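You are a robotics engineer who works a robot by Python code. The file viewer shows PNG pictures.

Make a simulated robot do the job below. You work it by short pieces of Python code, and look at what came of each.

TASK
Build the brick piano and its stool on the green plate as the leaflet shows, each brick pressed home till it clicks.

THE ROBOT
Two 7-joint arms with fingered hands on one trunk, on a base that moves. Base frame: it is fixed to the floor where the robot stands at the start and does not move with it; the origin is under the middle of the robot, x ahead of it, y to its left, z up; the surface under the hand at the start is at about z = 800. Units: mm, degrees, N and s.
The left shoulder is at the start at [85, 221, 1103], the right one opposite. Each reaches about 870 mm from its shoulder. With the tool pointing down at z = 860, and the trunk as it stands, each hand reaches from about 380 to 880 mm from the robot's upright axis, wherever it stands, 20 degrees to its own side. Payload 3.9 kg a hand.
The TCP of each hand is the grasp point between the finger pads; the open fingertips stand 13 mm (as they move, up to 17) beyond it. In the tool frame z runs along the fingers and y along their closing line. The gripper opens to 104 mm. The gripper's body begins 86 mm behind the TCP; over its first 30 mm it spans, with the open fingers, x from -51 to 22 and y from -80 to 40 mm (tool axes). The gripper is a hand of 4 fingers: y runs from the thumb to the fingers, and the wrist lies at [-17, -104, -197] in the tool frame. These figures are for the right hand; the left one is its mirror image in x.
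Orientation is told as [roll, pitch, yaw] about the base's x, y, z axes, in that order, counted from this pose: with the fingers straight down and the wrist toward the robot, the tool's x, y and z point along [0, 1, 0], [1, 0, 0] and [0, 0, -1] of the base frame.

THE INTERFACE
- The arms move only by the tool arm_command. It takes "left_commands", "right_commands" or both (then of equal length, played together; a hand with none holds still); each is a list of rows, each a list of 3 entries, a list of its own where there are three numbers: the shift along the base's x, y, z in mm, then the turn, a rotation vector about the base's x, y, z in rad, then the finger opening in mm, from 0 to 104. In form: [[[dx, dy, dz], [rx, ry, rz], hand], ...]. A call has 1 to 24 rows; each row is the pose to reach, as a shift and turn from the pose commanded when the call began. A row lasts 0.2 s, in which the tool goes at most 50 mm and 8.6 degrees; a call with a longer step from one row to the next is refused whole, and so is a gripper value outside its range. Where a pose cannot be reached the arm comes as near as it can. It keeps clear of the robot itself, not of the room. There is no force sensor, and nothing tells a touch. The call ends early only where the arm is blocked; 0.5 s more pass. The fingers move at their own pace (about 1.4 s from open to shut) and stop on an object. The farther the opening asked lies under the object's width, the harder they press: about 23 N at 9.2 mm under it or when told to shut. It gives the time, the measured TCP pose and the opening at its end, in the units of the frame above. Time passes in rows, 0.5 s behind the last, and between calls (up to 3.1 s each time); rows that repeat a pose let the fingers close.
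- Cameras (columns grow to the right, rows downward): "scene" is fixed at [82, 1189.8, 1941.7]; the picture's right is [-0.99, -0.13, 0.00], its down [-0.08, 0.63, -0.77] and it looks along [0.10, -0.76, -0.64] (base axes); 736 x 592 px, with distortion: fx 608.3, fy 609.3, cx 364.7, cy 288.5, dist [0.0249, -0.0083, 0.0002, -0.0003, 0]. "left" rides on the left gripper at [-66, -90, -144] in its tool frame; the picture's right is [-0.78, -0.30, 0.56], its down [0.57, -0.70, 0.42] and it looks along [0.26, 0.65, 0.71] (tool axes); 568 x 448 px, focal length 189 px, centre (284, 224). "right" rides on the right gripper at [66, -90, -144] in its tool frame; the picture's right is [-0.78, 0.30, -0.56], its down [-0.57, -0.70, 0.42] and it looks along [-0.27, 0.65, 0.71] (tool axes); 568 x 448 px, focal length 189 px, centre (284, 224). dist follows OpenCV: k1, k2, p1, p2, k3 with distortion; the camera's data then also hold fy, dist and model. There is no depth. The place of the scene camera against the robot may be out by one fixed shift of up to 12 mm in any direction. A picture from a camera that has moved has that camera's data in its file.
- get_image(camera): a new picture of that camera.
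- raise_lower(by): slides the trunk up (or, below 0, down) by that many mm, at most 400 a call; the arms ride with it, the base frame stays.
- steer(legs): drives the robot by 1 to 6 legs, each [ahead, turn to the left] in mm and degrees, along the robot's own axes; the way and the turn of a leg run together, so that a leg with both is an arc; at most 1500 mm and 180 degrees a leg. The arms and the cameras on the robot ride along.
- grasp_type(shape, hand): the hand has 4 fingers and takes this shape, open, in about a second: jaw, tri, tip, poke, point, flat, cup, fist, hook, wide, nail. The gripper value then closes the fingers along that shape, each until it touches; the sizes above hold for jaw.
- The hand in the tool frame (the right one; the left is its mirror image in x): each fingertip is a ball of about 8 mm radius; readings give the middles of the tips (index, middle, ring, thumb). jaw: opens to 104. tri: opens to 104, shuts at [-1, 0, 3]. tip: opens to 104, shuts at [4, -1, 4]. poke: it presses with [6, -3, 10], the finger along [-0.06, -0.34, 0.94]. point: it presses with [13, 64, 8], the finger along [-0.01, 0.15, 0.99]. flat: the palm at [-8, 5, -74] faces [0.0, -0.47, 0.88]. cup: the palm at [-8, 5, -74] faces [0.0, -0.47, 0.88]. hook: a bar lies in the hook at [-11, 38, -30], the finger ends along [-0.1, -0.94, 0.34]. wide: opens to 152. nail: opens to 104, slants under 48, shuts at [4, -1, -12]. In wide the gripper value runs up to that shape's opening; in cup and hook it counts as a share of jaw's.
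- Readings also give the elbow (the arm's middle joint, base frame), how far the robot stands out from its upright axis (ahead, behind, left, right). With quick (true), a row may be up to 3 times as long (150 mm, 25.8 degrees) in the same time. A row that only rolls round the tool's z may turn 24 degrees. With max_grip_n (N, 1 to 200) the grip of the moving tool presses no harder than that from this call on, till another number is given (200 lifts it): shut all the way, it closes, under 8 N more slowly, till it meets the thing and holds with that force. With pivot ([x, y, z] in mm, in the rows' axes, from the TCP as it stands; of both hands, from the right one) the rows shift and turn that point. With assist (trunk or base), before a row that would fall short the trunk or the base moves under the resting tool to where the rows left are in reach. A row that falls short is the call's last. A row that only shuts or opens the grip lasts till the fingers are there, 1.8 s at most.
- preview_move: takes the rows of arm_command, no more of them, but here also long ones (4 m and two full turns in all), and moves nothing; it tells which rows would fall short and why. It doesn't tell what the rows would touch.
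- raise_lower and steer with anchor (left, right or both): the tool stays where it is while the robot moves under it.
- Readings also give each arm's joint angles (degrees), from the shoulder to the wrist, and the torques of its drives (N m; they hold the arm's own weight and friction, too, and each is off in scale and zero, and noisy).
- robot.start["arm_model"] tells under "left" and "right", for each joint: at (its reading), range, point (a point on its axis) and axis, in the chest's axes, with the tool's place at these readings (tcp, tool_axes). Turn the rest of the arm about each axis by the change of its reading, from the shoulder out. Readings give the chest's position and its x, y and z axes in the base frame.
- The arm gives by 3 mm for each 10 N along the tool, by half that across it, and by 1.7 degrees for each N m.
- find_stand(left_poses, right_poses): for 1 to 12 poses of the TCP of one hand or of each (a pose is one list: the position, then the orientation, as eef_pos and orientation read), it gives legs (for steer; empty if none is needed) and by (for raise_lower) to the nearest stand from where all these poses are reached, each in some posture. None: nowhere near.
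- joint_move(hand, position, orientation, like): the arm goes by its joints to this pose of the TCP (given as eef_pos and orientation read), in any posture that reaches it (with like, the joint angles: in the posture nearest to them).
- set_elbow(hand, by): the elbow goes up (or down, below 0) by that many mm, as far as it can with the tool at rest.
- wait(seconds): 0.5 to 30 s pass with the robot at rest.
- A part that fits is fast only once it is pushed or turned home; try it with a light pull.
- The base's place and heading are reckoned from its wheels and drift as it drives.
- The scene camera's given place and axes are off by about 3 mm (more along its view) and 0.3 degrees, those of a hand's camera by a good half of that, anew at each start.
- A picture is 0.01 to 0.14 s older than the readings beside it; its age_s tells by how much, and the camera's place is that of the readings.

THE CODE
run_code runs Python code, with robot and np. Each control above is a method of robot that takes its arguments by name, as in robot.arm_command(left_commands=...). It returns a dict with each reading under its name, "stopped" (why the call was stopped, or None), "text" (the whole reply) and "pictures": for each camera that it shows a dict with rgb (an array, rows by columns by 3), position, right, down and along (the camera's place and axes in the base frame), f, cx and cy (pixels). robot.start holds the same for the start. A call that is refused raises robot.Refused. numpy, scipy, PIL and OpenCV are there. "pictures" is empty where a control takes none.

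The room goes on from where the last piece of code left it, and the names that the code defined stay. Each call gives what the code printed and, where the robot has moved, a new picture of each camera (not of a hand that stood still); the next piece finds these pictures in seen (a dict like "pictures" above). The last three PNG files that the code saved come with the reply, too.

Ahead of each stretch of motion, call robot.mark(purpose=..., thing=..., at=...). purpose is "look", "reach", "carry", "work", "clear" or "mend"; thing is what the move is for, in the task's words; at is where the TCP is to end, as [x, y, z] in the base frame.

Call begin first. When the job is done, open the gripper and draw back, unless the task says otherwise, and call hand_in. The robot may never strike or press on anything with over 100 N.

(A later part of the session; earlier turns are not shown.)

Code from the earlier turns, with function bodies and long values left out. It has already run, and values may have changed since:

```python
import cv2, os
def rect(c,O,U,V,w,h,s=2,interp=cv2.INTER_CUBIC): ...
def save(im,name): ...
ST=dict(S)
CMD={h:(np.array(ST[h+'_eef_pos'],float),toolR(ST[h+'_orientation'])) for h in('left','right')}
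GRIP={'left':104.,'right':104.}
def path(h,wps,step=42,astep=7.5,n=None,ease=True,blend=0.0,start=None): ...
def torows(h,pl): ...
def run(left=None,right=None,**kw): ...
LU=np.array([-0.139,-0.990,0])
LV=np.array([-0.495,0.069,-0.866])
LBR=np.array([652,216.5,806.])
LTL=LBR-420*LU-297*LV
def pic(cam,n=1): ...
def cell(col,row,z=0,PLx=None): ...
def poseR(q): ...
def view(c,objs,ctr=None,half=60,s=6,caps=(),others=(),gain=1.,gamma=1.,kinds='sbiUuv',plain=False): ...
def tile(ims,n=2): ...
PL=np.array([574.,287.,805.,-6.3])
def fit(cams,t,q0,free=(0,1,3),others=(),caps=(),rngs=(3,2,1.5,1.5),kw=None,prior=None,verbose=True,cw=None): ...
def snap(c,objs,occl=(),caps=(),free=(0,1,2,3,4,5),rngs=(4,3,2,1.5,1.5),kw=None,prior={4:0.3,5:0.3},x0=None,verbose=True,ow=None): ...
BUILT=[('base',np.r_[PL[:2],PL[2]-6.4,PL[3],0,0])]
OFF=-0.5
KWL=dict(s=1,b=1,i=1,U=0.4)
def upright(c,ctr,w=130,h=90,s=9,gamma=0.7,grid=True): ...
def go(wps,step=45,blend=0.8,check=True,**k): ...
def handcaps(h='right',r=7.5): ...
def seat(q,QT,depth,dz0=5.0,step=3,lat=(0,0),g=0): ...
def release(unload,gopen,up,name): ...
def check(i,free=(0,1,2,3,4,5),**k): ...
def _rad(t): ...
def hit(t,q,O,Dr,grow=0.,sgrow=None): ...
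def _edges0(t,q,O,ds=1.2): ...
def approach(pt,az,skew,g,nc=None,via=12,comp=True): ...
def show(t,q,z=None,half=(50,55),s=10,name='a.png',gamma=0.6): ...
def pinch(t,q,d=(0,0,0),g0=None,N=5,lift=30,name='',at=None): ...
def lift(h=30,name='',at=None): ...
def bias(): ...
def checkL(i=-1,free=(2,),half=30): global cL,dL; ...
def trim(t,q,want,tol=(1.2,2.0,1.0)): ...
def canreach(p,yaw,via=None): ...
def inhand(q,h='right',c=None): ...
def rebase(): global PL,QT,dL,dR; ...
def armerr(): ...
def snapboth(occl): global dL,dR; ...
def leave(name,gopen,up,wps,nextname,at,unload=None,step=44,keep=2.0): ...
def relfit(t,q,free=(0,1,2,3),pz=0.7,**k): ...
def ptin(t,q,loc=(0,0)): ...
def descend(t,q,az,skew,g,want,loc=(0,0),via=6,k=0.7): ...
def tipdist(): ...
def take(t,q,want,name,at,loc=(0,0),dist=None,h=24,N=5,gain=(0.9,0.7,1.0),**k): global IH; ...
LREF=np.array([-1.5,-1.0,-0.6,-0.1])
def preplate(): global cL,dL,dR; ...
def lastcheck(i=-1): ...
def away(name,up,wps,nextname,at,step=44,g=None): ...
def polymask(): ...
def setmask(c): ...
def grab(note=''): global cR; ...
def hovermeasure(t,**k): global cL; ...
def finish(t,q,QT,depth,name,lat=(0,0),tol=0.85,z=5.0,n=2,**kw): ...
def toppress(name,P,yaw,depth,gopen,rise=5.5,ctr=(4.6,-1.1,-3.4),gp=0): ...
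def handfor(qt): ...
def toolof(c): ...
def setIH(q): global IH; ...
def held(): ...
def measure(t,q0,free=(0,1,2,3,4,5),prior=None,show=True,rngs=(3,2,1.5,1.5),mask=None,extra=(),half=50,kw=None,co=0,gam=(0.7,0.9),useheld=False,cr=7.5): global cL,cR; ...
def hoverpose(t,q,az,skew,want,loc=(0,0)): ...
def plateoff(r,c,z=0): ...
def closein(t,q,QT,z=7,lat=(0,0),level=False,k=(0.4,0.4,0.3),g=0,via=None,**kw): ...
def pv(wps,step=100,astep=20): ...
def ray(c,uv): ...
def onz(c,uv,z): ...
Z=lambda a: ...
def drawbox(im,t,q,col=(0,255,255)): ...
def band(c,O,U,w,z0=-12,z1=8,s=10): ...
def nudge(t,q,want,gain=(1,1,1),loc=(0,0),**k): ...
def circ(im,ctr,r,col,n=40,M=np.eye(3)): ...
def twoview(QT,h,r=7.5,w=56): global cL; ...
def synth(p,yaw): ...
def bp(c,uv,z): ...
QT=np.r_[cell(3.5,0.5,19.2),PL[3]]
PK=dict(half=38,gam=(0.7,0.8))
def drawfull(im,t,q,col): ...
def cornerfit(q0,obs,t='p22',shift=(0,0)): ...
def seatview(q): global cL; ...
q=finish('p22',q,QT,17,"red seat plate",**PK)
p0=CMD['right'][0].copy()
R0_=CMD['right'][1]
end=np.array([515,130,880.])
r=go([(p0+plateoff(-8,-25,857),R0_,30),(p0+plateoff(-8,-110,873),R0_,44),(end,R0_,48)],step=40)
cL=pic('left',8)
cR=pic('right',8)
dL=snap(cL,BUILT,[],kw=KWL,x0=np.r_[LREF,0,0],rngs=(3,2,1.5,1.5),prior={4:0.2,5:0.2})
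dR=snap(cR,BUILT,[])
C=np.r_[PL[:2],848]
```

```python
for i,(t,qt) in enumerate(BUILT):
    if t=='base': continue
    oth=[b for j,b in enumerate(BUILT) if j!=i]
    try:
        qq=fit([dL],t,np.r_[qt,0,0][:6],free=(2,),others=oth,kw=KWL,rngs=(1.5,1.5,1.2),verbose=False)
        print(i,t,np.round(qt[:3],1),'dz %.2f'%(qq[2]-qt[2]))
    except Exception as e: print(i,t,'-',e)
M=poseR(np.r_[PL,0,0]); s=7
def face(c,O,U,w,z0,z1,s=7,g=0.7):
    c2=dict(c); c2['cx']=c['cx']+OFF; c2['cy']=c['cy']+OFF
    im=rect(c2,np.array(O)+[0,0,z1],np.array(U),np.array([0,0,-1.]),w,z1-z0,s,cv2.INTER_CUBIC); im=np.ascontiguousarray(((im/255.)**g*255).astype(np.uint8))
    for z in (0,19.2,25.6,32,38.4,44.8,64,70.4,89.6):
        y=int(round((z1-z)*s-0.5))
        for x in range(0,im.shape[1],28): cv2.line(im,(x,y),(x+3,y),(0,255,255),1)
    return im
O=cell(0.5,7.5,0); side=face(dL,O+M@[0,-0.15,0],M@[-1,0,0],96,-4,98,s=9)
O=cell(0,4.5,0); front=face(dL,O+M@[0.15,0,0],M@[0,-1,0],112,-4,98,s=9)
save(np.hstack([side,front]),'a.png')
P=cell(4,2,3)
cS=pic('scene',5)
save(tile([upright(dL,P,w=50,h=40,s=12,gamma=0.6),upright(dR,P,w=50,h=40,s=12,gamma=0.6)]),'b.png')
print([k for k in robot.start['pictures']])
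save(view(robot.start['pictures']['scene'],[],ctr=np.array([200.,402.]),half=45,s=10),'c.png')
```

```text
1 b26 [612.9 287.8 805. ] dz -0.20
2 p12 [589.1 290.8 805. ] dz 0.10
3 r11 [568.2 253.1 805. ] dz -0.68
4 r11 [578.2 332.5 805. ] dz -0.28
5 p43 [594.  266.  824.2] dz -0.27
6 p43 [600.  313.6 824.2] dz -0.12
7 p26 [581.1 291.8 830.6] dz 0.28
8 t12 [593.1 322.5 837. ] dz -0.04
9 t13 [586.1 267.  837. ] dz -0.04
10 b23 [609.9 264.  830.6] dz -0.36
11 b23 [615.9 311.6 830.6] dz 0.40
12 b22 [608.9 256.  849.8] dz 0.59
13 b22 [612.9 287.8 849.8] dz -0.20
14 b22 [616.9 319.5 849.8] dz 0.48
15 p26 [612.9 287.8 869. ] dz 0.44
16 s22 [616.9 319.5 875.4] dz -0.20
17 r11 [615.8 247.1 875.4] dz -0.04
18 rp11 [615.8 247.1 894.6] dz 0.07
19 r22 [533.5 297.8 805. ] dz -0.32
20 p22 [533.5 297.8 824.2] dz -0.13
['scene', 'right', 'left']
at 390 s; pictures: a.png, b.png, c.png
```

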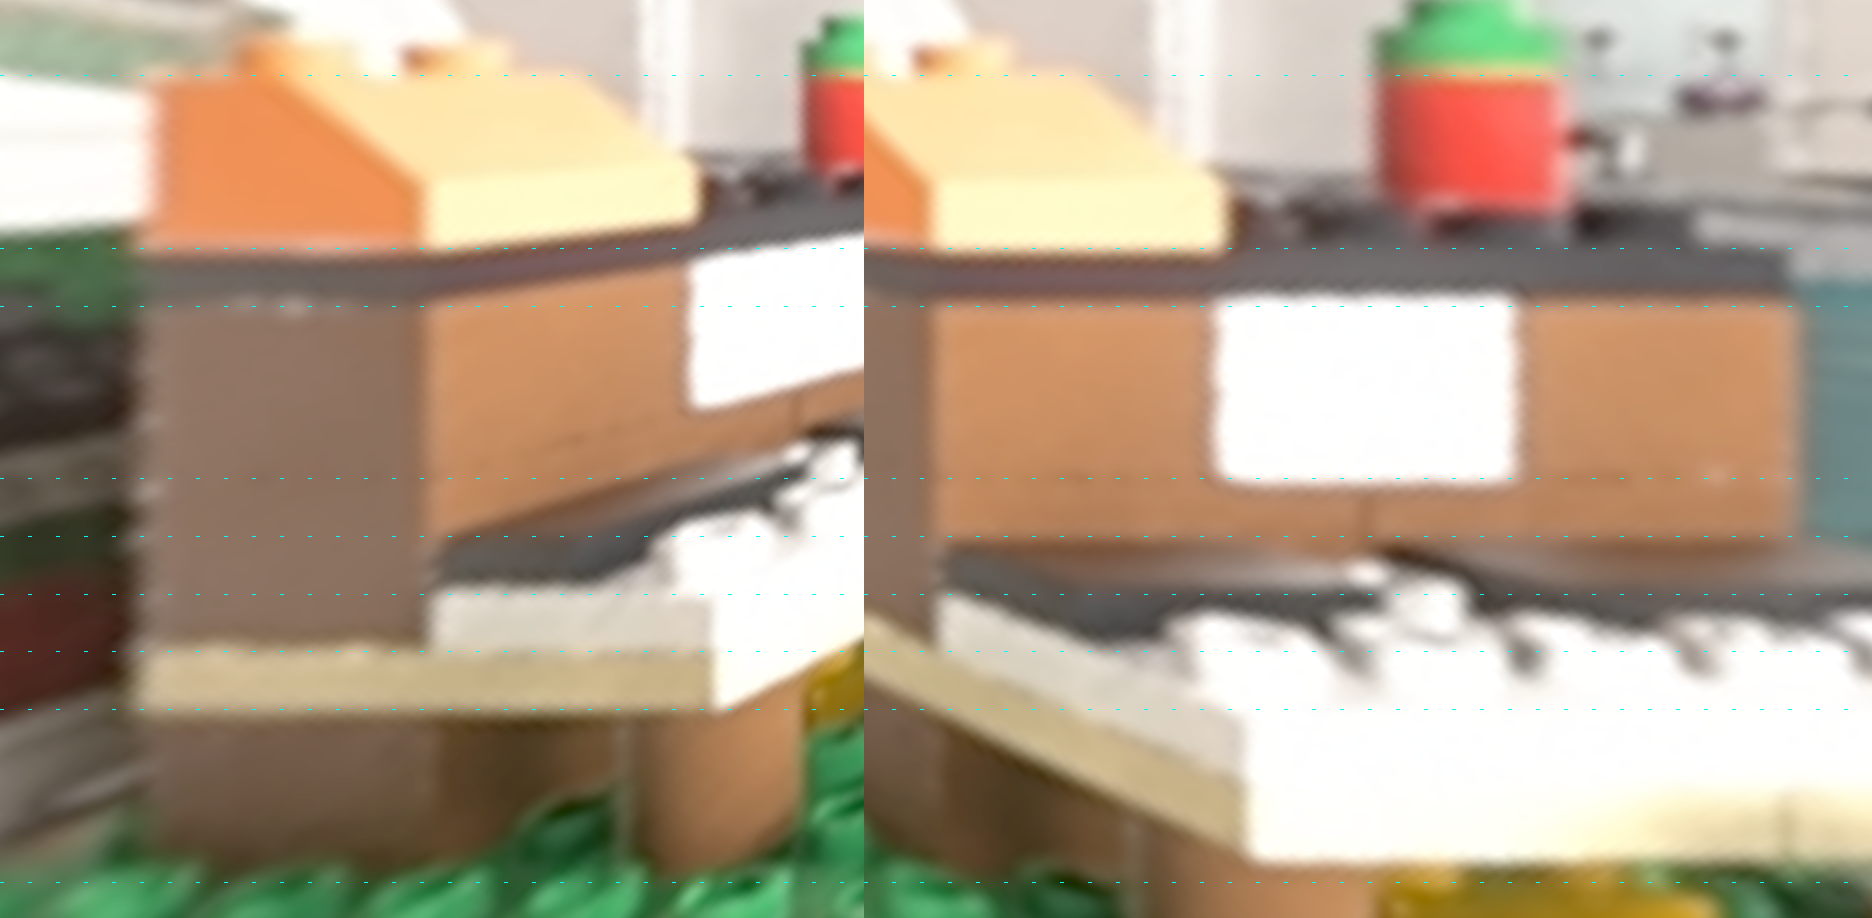

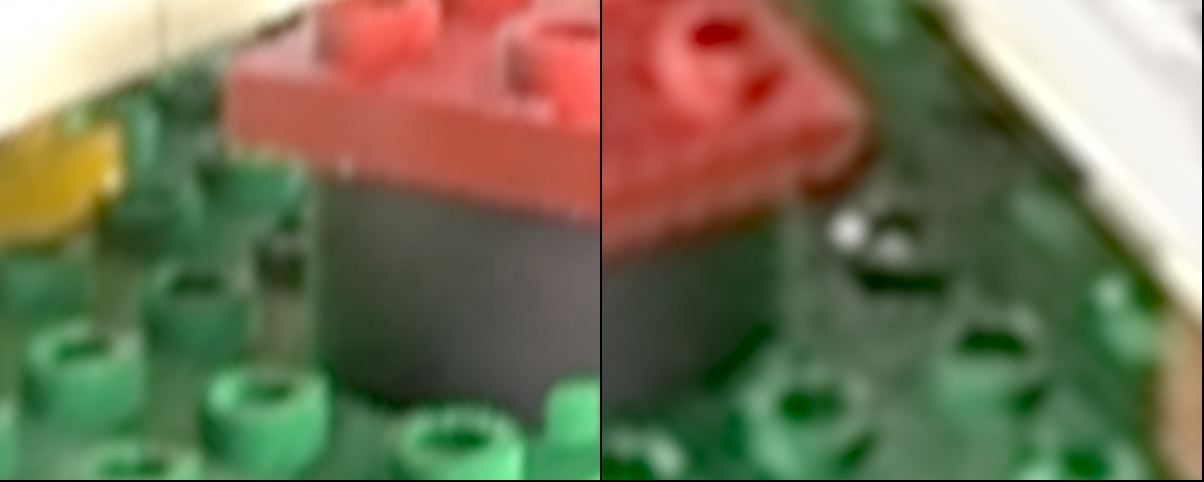

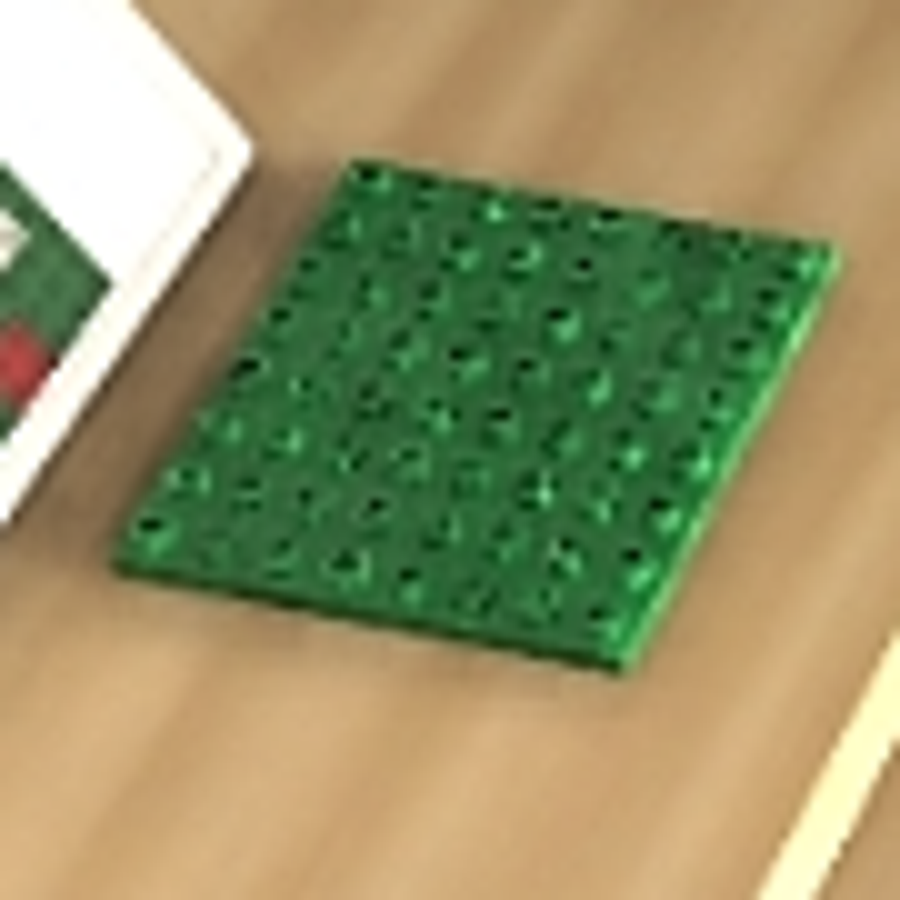

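```python
print(LBR,LU,LV,LTL)
def leaf(c,u0,v0,w,h,s,g=1.0):
    c2=dict(c); c2['cx']=c['cx']+OFF; c2['cy']=c['cy']+OFF
    im=rect(c2,LTL+LU*u0+LV*v0,LU,LV,w,h,s,cv2.INTER_CUBIC); return ((im/255.)**g*255).astype(np.uint8)
cS=pic('scene',6)
a=leaf(cS,-20,-20,460,340,3); b=leaf(dL,-20,-20,460,340,3,1.3)
save(a,'a.png'); save(b,'b.png'); save(leaf(dR,-20,-20,460,340,3),'c.png')
```

```text
[652.  216.5 806. ] [-0.14 -0.99  0.  ] [-0.49  0.07 -0.87] [ 857.39  611.81 1063.2 ]
at 390 s; pictures: a.png, b.png, c.png
```

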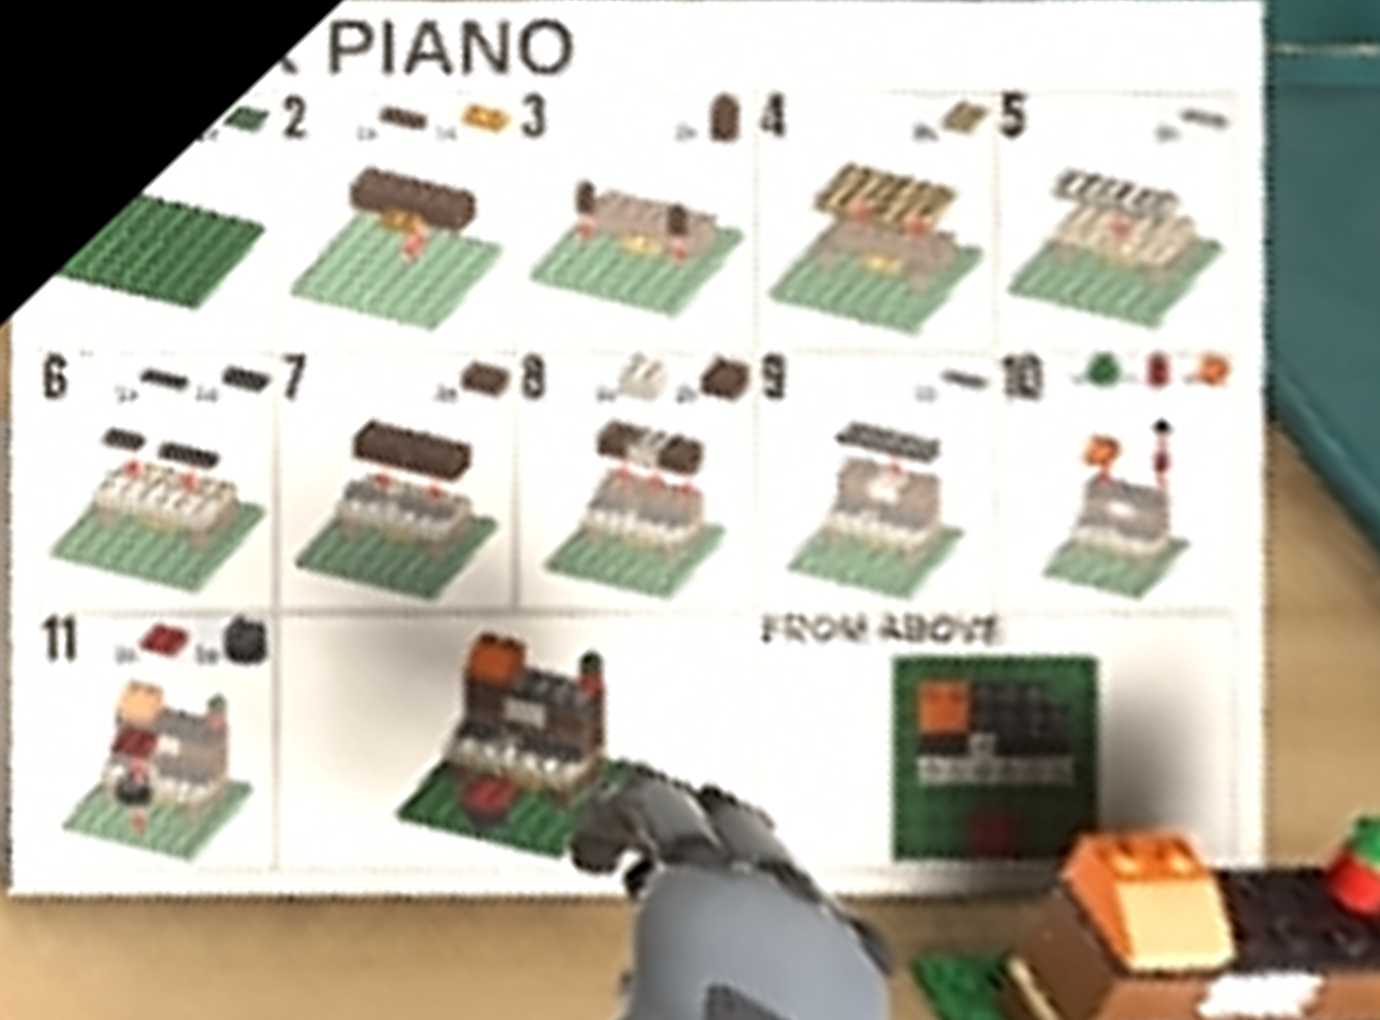

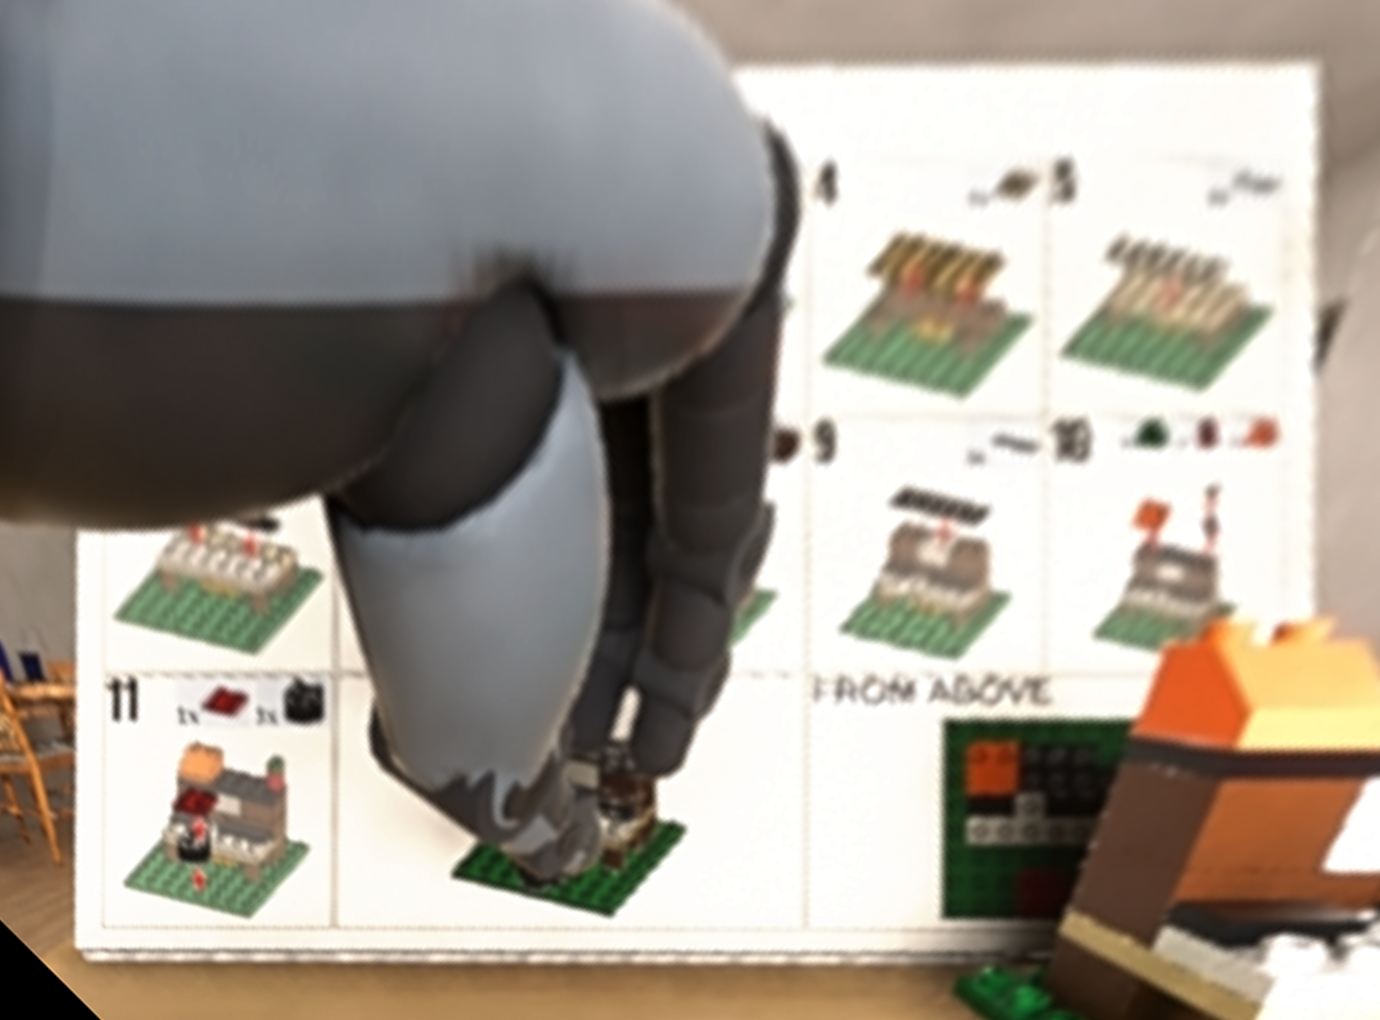

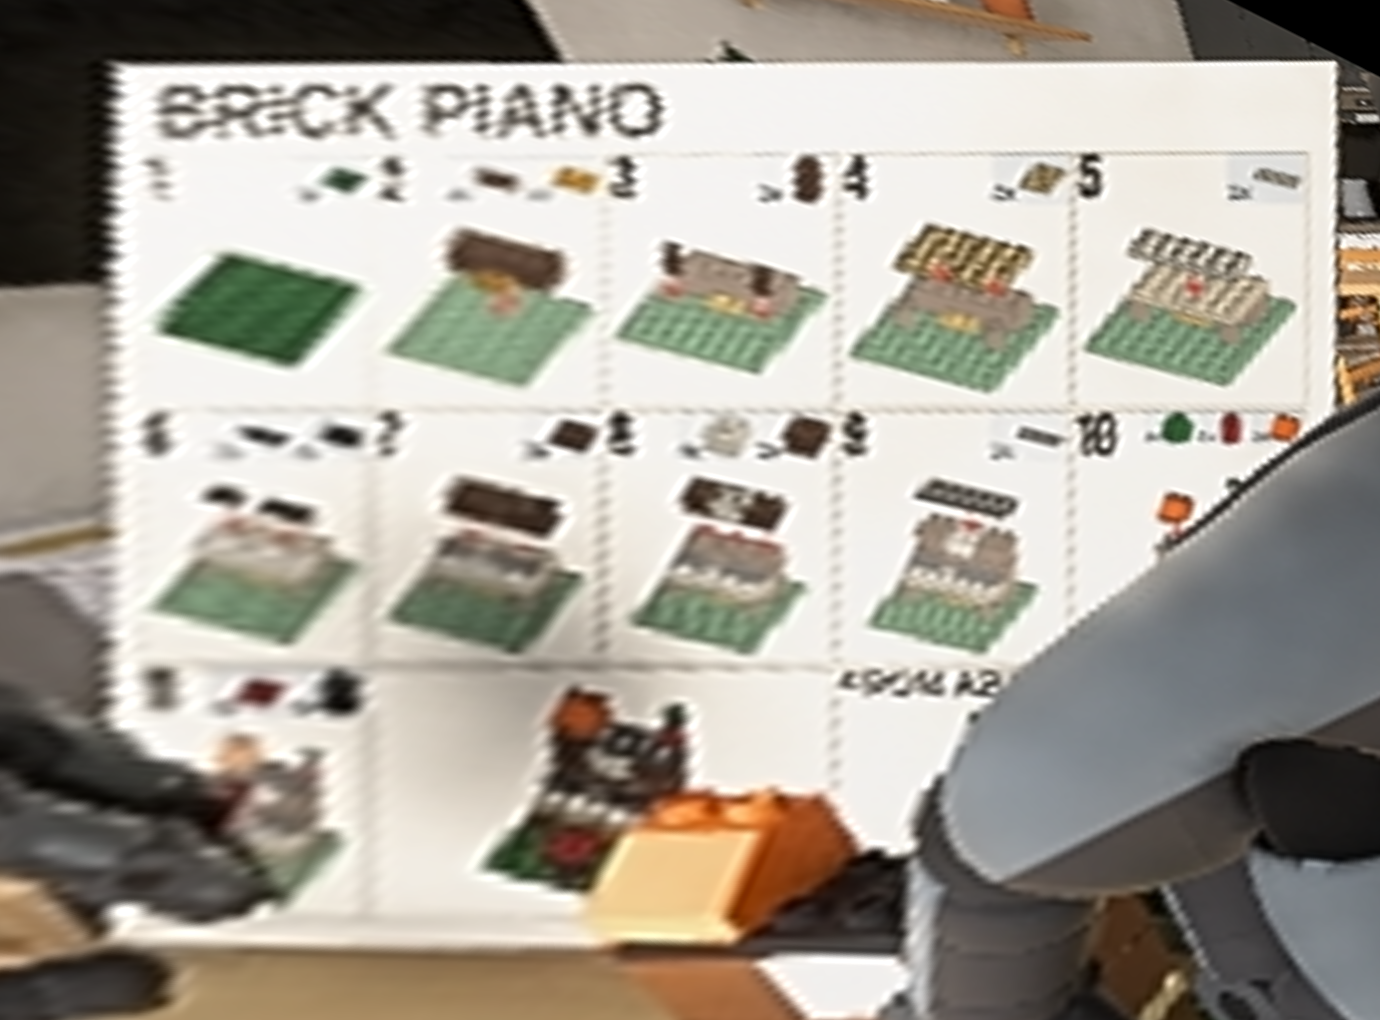

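```python
pl_,Rl=CMD['left']; pr_,Rr=CMD['right']; print(pl_,ST['left_orientation'])
eL=pl_+[-70,20,90]; eR=pr_+[10,-60,70]
PLl=path('left',[(pl_+[-28,6,22],Rl,GRIP['left']),(eL,Rl,70)],n=7,blend=0.3); PRr=path('right',[(eR,Rr,70)],n=7)
t=robot.preview_move(left_commands=torows('left',PLl),right_commands=torows('right',PRr))['text']; print(t[:300])
if t.startswith('every'):
    robot.mark(purpose="clear",thing="piano and stool",at=eL.round().tolist())
    run(left=PLl,right=PRr)
    cL=pic('left',5); cR=pic('right',5); cS=pic('scene',5)
    save(tile([upright(cL,C,w=180,h=150,s=5,gamma=0.75),view(cS,[],ctr=np.array([198.,388.]),half=(75,62),s=6)]),'a.png')
```

```text
[634.74 469.51 869.05] [19.9, -42.0, -50.2]
every row is in reach
left fingertips at the last pose, as now bent (base frame): [[568.0, 474.0, 965.0], [579.0, 488.0, 969.0], [588.0, 505.0, 978.0], [558.0, 497.0, 948.0]]
right fingertips at the last pose, as now bent (base frame): [[528.0, 102.0, 963.0], [533.0, 62.0, 997.0], [549.0, 51.0, 1005
left at [565.3 490.2 960.2] [19.8, -42.0, -50.2] w 69.9 err [0.56 0.69 1.15] [-0.1   0.11 -0.33] t 392.3
right at [524.9  70.6 950.7] [0.1, -0.1, 65.5] w 70.0 err [-0.1  0.6  0.7] [0.13 0.05 0.05] t 392.3
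at 392 s; pictures: scene, right, left, a.png
```

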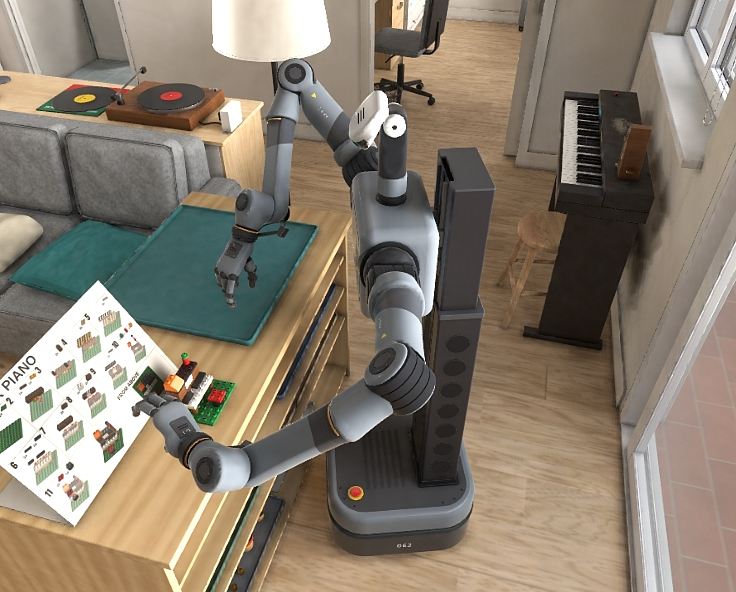

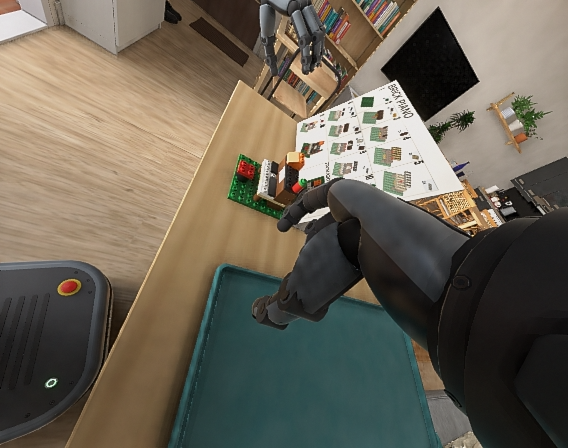

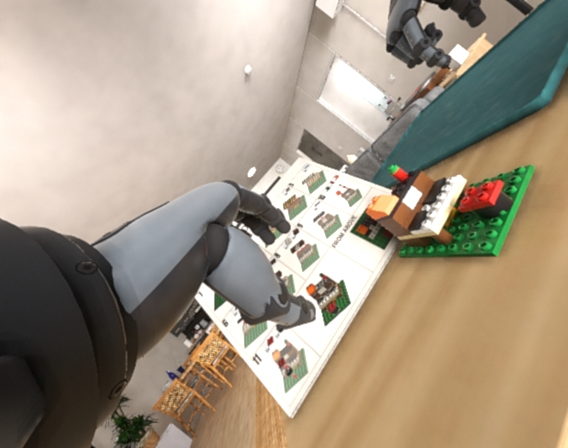

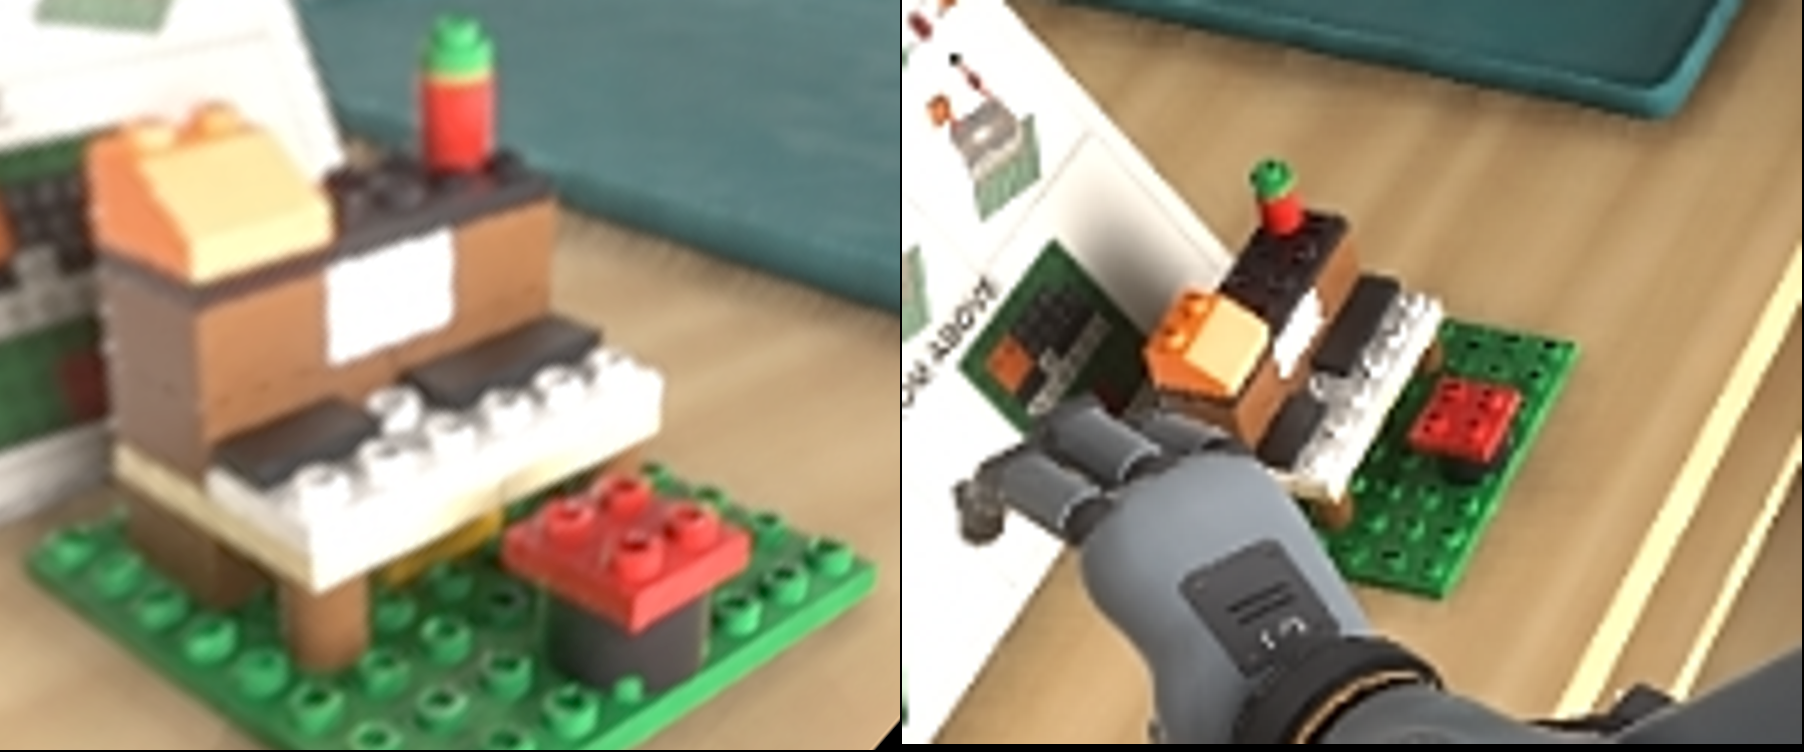

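Request:
hand_in()

```text
Handed in.
```

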